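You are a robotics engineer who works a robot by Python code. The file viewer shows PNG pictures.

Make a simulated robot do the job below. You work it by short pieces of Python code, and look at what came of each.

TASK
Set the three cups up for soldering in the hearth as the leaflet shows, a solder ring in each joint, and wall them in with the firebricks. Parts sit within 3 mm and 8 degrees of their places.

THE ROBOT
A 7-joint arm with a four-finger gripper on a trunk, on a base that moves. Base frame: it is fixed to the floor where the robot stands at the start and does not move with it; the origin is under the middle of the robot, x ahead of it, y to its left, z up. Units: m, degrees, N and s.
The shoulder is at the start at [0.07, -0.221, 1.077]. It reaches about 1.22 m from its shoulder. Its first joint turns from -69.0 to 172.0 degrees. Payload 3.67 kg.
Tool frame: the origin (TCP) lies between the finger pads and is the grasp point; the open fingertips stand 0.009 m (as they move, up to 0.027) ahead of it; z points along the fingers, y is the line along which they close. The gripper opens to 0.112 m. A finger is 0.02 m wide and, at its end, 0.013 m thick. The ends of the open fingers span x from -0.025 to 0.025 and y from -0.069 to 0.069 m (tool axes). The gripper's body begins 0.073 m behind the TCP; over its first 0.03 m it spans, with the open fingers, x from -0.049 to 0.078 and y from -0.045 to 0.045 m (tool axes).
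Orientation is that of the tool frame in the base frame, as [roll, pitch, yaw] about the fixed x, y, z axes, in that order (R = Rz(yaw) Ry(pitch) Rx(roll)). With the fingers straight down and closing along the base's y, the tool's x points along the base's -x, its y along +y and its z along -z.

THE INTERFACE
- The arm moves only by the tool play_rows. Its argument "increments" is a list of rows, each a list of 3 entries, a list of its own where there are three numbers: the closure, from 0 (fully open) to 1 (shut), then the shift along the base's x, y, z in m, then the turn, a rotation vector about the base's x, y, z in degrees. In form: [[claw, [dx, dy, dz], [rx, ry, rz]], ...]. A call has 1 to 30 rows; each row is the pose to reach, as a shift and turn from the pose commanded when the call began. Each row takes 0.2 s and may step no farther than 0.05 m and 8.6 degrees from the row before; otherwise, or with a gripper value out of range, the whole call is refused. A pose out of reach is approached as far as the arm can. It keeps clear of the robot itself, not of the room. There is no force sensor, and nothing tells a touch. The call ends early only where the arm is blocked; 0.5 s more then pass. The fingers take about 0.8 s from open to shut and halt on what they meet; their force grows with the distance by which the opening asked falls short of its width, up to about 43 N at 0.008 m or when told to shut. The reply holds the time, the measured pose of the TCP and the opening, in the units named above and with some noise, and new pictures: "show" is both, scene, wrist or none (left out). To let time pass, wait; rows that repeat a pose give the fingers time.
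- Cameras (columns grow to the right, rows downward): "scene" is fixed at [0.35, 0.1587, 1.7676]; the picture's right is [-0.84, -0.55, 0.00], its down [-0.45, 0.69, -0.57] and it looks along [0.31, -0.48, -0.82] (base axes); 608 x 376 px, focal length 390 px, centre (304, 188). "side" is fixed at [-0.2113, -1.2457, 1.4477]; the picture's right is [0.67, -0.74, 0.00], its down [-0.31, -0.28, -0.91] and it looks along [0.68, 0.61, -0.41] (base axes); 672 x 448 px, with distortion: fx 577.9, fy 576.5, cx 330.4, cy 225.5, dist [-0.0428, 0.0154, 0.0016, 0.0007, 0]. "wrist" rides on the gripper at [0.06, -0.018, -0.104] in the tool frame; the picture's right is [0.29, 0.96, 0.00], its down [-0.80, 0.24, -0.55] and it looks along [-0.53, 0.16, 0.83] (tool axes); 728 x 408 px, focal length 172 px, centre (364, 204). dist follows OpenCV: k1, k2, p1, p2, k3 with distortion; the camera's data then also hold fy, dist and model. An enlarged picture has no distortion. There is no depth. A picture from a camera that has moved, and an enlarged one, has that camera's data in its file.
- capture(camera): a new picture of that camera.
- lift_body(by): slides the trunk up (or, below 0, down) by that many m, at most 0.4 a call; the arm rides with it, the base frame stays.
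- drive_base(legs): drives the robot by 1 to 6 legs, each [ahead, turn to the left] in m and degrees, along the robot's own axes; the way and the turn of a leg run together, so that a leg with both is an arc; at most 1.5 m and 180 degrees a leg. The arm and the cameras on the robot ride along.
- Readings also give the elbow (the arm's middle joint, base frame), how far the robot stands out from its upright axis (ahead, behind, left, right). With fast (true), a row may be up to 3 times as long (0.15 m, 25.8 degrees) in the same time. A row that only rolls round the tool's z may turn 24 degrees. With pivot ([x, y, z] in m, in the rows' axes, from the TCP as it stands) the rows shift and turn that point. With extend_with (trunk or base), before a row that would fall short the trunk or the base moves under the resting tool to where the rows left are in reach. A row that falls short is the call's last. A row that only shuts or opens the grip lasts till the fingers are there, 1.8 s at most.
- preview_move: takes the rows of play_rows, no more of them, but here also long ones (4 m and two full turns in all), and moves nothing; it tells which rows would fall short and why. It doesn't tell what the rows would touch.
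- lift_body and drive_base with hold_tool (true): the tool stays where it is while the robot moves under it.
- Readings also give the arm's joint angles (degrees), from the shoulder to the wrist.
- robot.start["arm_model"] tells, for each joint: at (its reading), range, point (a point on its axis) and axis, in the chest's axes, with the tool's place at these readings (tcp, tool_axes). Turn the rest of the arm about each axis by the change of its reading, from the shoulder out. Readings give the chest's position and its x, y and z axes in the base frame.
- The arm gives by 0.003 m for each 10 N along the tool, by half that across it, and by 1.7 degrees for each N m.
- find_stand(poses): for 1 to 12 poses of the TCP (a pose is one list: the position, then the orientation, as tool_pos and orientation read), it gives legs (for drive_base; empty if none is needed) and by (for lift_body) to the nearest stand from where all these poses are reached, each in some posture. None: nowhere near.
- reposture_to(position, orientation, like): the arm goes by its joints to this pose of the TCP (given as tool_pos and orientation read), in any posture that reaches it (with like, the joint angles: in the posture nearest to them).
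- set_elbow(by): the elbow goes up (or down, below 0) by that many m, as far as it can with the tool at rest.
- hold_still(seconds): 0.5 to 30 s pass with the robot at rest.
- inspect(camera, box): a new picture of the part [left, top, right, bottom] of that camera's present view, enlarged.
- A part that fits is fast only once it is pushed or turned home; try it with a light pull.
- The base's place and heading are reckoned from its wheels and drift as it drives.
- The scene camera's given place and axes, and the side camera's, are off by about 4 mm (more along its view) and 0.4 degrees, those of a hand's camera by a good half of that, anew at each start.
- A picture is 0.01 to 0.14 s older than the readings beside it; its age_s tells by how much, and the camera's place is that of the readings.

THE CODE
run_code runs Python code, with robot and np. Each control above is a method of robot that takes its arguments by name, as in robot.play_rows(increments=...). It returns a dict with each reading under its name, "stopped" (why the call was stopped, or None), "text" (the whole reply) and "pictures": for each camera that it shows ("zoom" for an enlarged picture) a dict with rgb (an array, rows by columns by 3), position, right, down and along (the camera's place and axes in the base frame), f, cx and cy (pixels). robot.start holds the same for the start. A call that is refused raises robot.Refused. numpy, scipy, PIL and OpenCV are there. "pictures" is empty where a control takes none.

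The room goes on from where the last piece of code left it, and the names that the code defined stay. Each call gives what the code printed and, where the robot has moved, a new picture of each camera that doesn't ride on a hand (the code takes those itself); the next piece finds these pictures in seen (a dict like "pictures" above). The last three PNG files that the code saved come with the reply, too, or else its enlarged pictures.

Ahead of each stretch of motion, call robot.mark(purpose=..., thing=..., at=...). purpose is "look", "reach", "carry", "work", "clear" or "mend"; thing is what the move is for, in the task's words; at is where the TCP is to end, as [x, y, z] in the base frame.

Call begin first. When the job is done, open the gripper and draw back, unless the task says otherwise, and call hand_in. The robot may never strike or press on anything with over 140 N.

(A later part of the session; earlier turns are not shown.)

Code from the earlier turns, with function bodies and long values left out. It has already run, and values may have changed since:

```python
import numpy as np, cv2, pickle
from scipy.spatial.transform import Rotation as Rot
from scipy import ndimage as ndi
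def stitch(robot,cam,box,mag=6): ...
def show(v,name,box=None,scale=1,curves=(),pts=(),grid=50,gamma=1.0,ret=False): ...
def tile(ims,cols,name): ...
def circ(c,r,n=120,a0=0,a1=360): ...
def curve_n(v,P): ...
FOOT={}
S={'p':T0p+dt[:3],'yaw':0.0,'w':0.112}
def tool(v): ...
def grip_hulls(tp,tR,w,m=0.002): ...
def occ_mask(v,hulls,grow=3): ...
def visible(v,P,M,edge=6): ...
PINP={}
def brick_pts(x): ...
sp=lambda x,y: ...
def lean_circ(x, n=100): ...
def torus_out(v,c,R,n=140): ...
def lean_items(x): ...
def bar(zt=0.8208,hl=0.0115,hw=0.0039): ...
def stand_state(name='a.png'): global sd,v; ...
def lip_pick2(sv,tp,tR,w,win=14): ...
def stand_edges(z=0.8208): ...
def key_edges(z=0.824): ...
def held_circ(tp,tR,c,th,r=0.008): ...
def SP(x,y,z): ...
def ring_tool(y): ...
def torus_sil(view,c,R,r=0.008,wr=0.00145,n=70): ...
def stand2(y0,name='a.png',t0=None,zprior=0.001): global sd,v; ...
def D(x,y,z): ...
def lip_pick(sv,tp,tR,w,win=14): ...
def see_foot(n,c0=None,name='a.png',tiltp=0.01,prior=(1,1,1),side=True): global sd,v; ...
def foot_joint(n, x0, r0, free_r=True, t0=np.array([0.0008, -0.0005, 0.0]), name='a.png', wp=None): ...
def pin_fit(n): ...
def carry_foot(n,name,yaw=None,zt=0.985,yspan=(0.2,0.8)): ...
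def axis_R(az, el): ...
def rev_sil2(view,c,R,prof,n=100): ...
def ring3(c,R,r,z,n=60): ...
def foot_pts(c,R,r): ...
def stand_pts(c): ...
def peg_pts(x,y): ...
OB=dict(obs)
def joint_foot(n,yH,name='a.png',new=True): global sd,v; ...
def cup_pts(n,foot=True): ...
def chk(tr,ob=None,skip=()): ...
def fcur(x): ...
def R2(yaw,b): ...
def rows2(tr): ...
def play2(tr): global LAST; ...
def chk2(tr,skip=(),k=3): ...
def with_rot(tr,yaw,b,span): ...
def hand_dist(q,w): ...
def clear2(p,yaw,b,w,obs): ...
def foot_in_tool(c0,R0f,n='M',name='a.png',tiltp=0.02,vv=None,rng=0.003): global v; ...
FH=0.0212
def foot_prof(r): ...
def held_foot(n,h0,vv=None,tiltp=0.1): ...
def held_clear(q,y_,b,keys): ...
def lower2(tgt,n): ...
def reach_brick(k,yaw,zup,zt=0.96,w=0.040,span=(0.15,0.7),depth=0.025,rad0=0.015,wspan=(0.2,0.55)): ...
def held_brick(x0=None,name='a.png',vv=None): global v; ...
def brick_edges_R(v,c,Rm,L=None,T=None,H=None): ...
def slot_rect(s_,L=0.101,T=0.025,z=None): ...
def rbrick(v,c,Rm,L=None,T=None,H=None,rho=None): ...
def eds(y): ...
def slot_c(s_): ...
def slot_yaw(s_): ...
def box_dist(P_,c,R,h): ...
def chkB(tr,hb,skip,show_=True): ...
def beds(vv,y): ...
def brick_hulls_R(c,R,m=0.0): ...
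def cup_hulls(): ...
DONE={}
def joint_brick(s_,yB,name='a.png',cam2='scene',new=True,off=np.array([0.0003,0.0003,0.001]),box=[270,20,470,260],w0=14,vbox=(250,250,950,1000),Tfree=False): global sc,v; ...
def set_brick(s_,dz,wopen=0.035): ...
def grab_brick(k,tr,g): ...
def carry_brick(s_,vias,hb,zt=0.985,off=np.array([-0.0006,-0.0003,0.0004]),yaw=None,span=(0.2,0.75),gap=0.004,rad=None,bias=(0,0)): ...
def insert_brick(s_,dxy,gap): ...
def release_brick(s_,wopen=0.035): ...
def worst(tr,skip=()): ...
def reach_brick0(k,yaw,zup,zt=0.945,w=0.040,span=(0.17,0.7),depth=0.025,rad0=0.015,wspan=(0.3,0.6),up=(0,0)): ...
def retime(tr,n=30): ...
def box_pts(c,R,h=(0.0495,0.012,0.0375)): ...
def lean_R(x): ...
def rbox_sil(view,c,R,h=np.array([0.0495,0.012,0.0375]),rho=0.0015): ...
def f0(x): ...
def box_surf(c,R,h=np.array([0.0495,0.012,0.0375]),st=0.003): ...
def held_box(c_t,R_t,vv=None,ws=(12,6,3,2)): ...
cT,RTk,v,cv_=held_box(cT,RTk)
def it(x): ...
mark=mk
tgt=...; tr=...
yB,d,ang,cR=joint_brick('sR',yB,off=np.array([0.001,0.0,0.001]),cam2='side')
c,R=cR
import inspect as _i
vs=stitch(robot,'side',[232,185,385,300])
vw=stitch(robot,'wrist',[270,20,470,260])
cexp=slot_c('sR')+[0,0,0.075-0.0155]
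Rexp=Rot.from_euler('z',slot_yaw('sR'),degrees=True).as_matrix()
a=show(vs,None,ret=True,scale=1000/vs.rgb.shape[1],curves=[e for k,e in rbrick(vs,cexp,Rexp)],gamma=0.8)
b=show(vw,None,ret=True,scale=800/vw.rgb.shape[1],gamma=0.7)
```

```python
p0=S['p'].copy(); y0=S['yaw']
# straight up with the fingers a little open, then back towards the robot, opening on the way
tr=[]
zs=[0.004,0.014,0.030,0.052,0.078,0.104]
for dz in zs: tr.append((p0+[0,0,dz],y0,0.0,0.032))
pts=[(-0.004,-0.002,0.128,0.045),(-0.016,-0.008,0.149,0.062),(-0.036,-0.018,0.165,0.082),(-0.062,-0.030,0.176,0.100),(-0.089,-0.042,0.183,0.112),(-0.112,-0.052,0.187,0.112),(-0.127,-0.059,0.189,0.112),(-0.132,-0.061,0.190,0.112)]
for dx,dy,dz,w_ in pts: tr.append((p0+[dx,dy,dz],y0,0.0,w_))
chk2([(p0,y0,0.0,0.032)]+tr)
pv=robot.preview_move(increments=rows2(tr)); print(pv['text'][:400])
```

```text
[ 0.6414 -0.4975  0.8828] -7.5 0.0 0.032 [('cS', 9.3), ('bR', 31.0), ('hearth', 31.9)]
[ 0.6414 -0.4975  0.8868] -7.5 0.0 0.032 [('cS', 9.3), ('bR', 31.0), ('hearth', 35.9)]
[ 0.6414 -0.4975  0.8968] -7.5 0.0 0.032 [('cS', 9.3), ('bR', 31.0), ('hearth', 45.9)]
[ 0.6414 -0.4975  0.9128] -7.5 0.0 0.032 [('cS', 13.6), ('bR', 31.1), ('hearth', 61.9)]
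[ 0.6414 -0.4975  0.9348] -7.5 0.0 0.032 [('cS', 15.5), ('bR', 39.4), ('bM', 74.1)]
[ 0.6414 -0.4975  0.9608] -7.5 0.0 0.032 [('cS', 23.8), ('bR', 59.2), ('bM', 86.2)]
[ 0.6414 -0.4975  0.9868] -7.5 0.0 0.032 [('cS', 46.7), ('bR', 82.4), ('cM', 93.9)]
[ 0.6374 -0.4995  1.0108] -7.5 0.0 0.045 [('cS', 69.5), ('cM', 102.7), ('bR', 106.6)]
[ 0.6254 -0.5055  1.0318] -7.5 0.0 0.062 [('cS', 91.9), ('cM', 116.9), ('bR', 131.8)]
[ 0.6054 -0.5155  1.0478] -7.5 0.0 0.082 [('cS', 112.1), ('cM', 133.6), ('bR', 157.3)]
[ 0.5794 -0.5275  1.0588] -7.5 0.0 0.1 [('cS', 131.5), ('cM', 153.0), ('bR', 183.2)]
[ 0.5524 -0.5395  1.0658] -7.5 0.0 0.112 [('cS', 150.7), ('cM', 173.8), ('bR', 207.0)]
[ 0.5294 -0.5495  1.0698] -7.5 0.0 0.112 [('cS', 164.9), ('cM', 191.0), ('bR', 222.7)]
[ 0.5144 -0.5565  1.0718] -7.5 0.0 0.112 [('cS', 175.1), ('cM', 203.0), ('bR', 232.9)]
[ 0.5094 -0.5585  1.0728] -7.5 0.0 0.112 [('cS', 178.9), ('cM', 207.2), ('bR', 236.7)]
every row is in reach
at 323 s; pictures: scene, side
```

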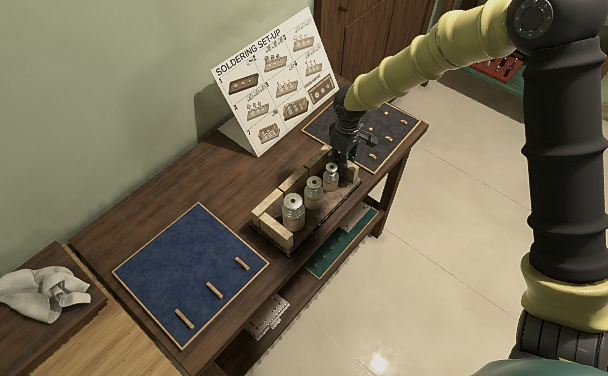

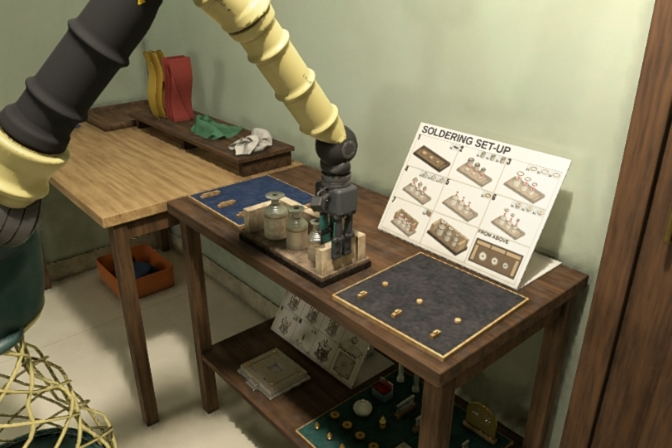

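```python
mark('clear','firebrick',tr[-1][0])
play2([(S['p'].copy(),S['yaw'],0.0,0.032)])
DONE['sR']=(slot_c('sR')+[0,0,0.075-0.0155],Rot.from_euler('z',slot_yaw('sR'),degrees=True).as_matrix())
assert LAST['gripper_width']>0.028, LAST['gripper_width']
play2(tr)
vs=stitch(robot,'side',[232,185,385,300]); vc=stitch(robot,'scene',[245,140,380,262])
def ov(v_):
    return [e for k_ in DONE for _,e in rbrick(v_,*DONE[k_])]
a=show(vs,None,ret=True,scale=1000/vs.rgb.shape[1],gamma=0.8)
b=show(vc,None,ret=True,scale=900/vc.rgb.shape[1],gamma=0.8)
tile([a,b],2,'a.png')
a=show(vs,None,ret=True,scale=1000/vs.rgb.shape[1],curves=ov(vs),gamma=0.8)
b=show(vc,None,ret=True,scale=900/vc.rgb.shape[1],curves=ov(vc),gamma=0.8)
tile([a,b],2,'b.png')
```

```text
t 323.4 rows 1 cmd [ 0.6414 -0.4975  0.8828] yaw -7.5 b 0.0 w 0.0320 | meas-cmd mm [0.5 0.7 0.7] rot err [-0.1  0.1 -0.1] w 0.0316 J [150.2, 22.9, -15.4, 109.8, -19.4, -36.4, -1.8] elbow [0.3368, -0.4315, 1.4696]
t 326.5 rows 14 cmd [ 0.5094 -0.5585  1.0728] yaw -7.5 b 0.0 w 0.1120 | meas-cmd mm [ 0.4 -0.2  1.1] rot err [ 0.1 -0.1  0.1] w 0.1119 J [169.9, 9.5, -35.8, 115.6, -1.9, -50.5, -28.2] elbow [0.1871, -0.328, 1.5731]
at 327 s; pictures: scene, side, a.png, b.png
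```

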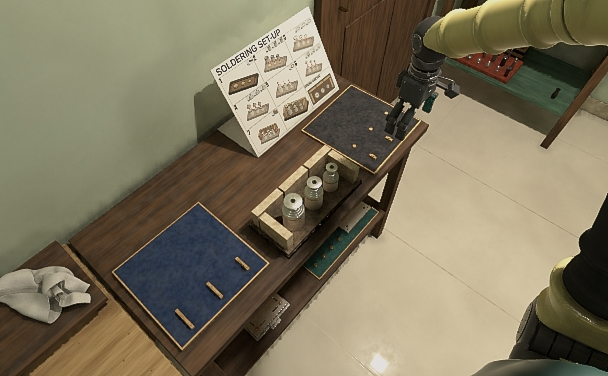

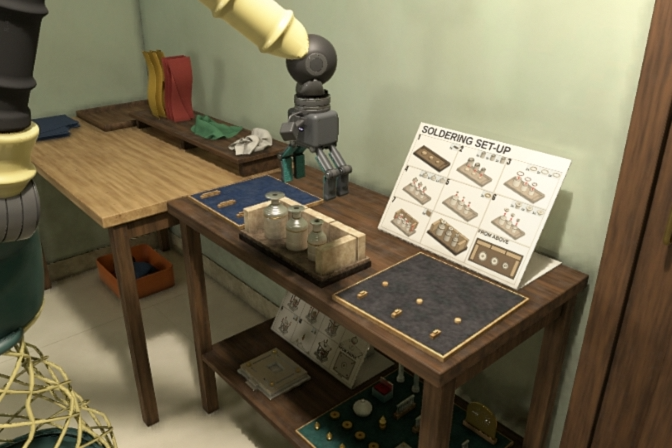

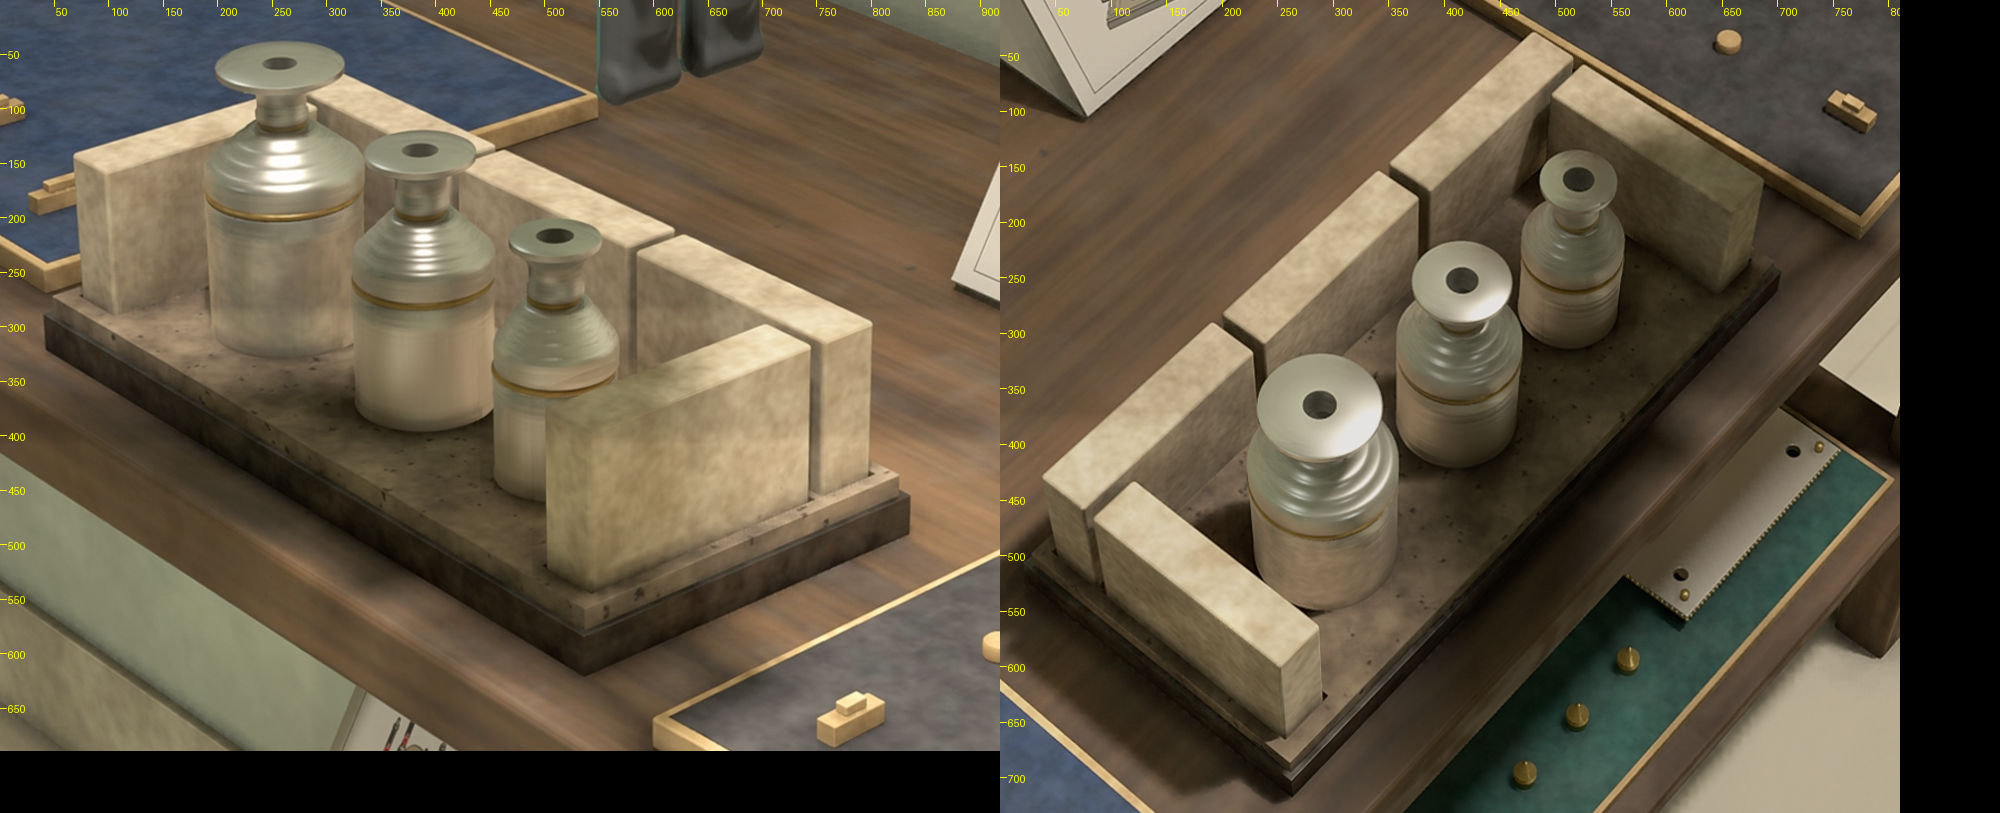

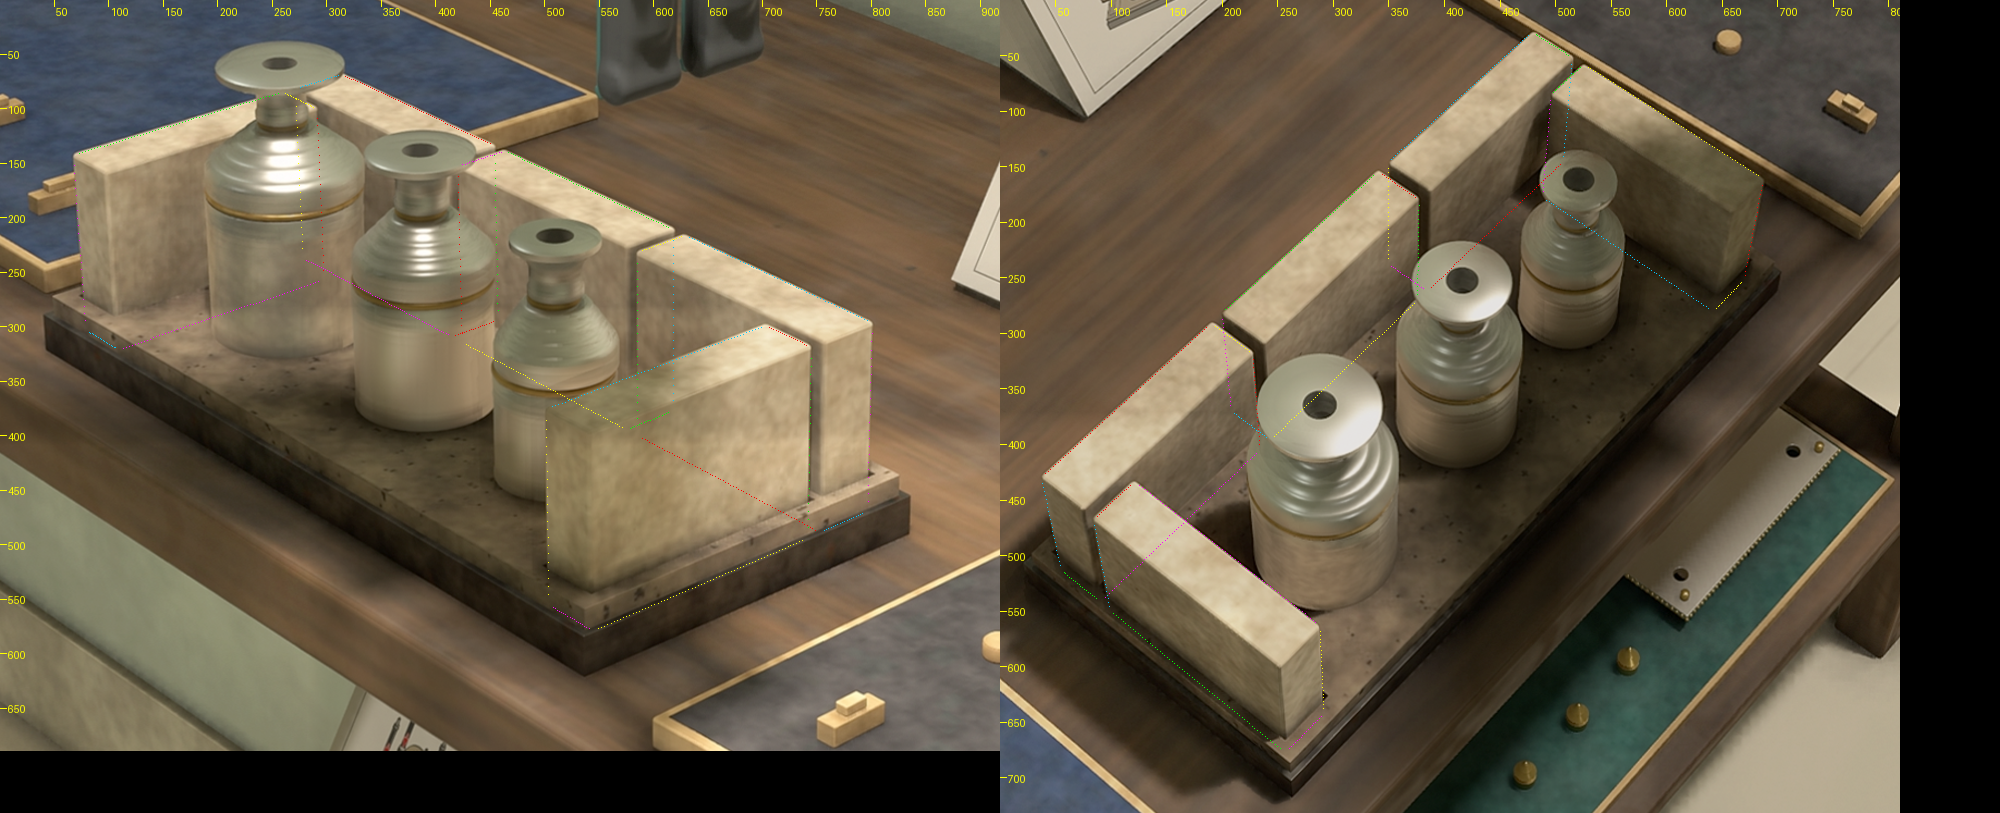

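```python
vl=stitch(robot,'side',[375,118,575,292])
tile([show(vl,None,ret=True,scale=1500/vl.rgb.shape[1],gamma=1.0)],1,'a.png')
print('PINP',PINP); print('FOOT',FOOT); print('FH',FH)
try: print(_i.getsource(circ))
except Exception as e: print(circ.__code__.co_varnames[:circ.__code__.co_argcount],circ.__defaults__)
```

```text
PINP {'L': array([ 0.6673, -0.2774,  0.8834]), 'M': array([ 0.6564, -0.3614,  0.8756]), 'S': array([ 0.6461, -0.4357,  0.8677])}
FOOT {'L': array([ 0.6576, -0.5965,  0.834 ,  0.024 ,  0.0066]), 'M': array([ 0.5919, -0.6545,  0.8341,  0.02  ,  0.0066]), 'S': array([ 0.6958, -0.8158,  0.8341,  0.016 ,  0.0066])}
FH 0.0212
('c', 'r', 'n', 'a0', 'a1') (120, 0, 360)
at 327 s; pictures: a.png
```

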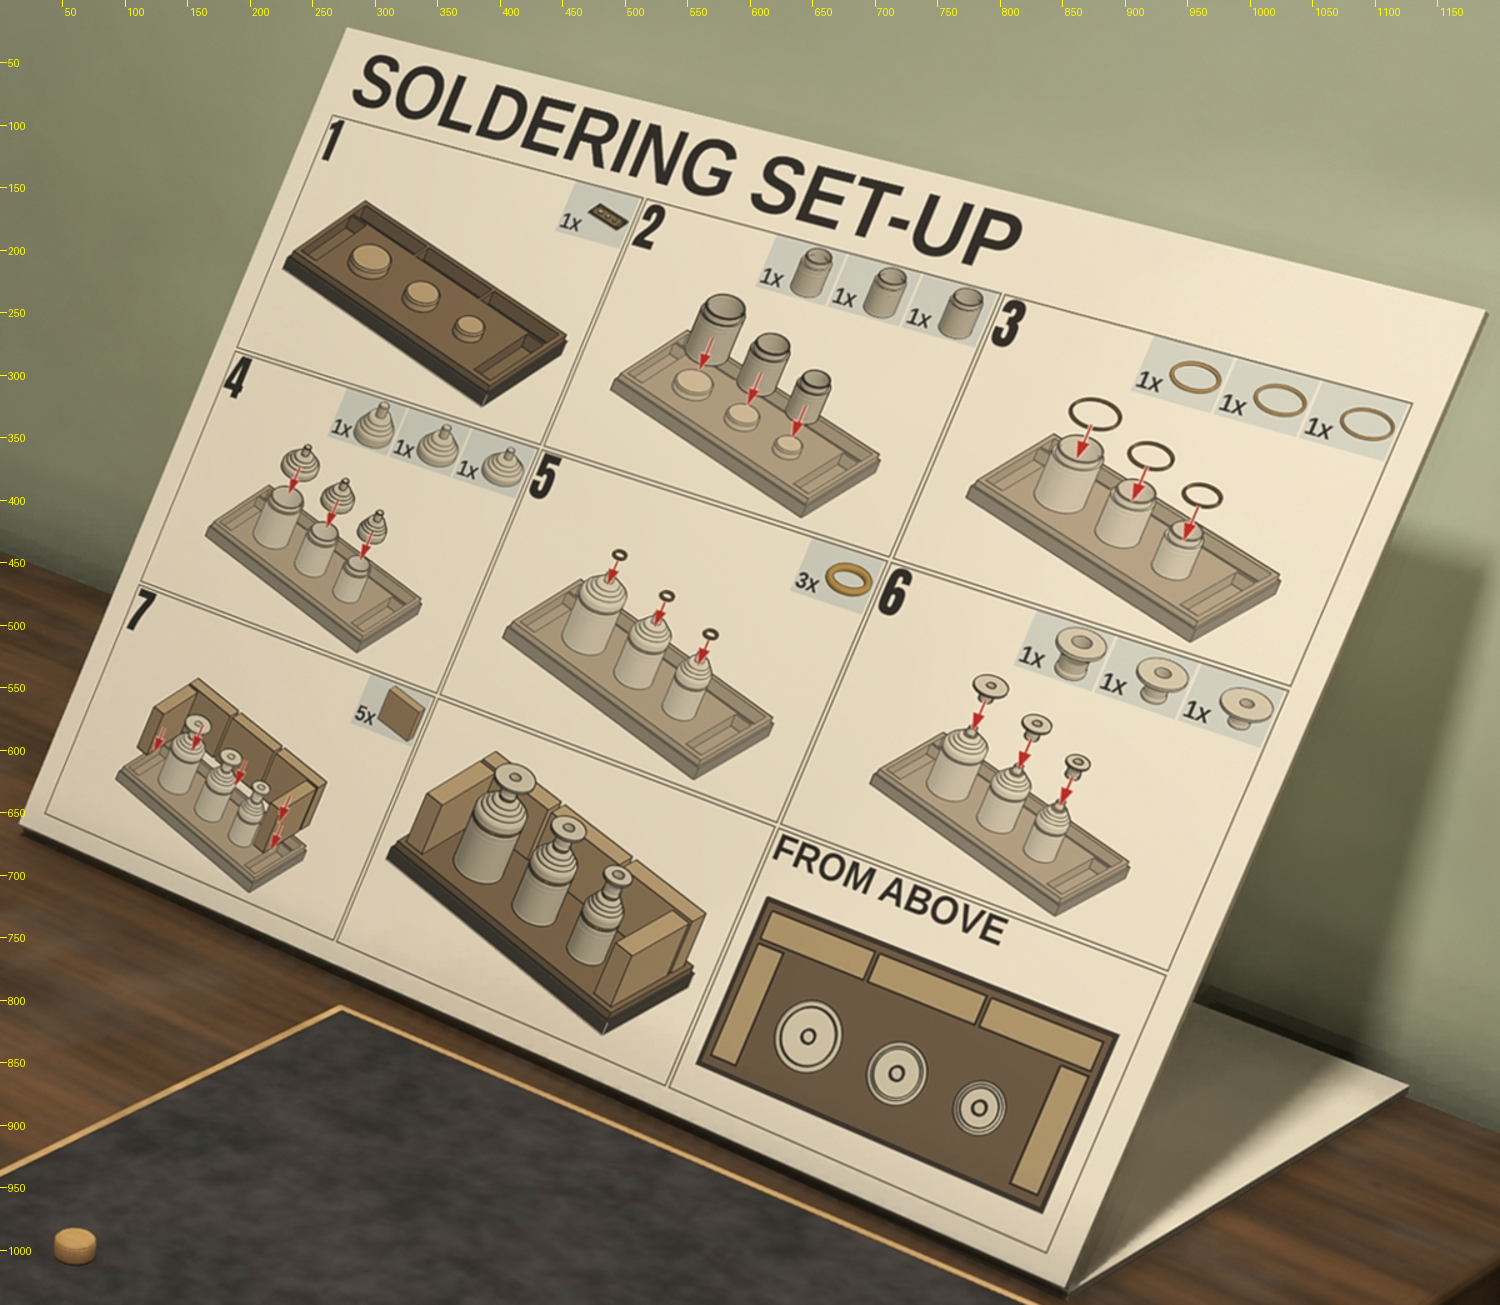

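```python
tops={'L':0.932,'M':0.924,'S':0.916}
cur=[circ(np.r_[PINP[k][:2],tops[k]],FOOT[k][3]) for k in 'LMS']
vs=stitch(robot,'side',[258,186,332,260]); vc=stitch(robot,'scene',[276,156,346,234])
a=show(vs,None,ret=True,scale=950/vs.rgb.shape[1],curves=cur,gamma=0.85)
b=show(vc,None,ret=True,scale=900/vc.rgb.shape[1],curves=cur,gamma=0.85)
tile([a,b],2,'a.png')
```

```text
at 327 s; pictures: a.png
```

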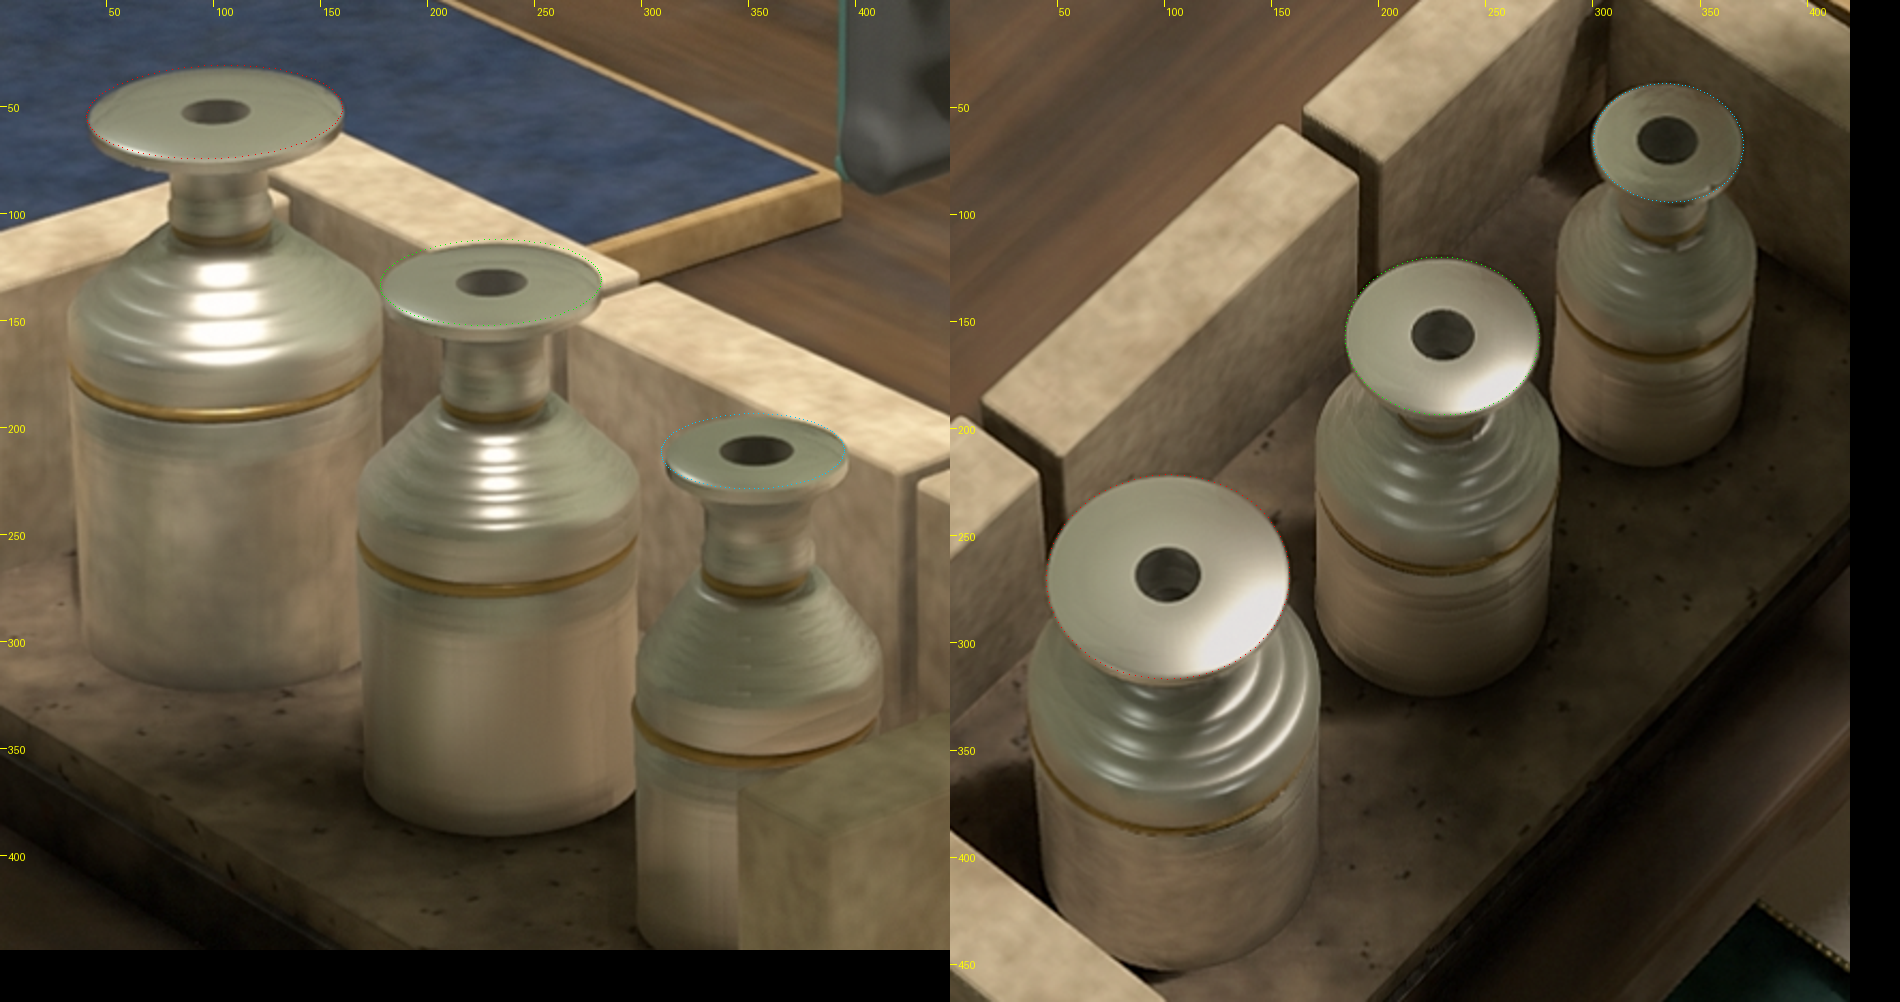

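Request:
hand_in()

```text
Handed in.
```

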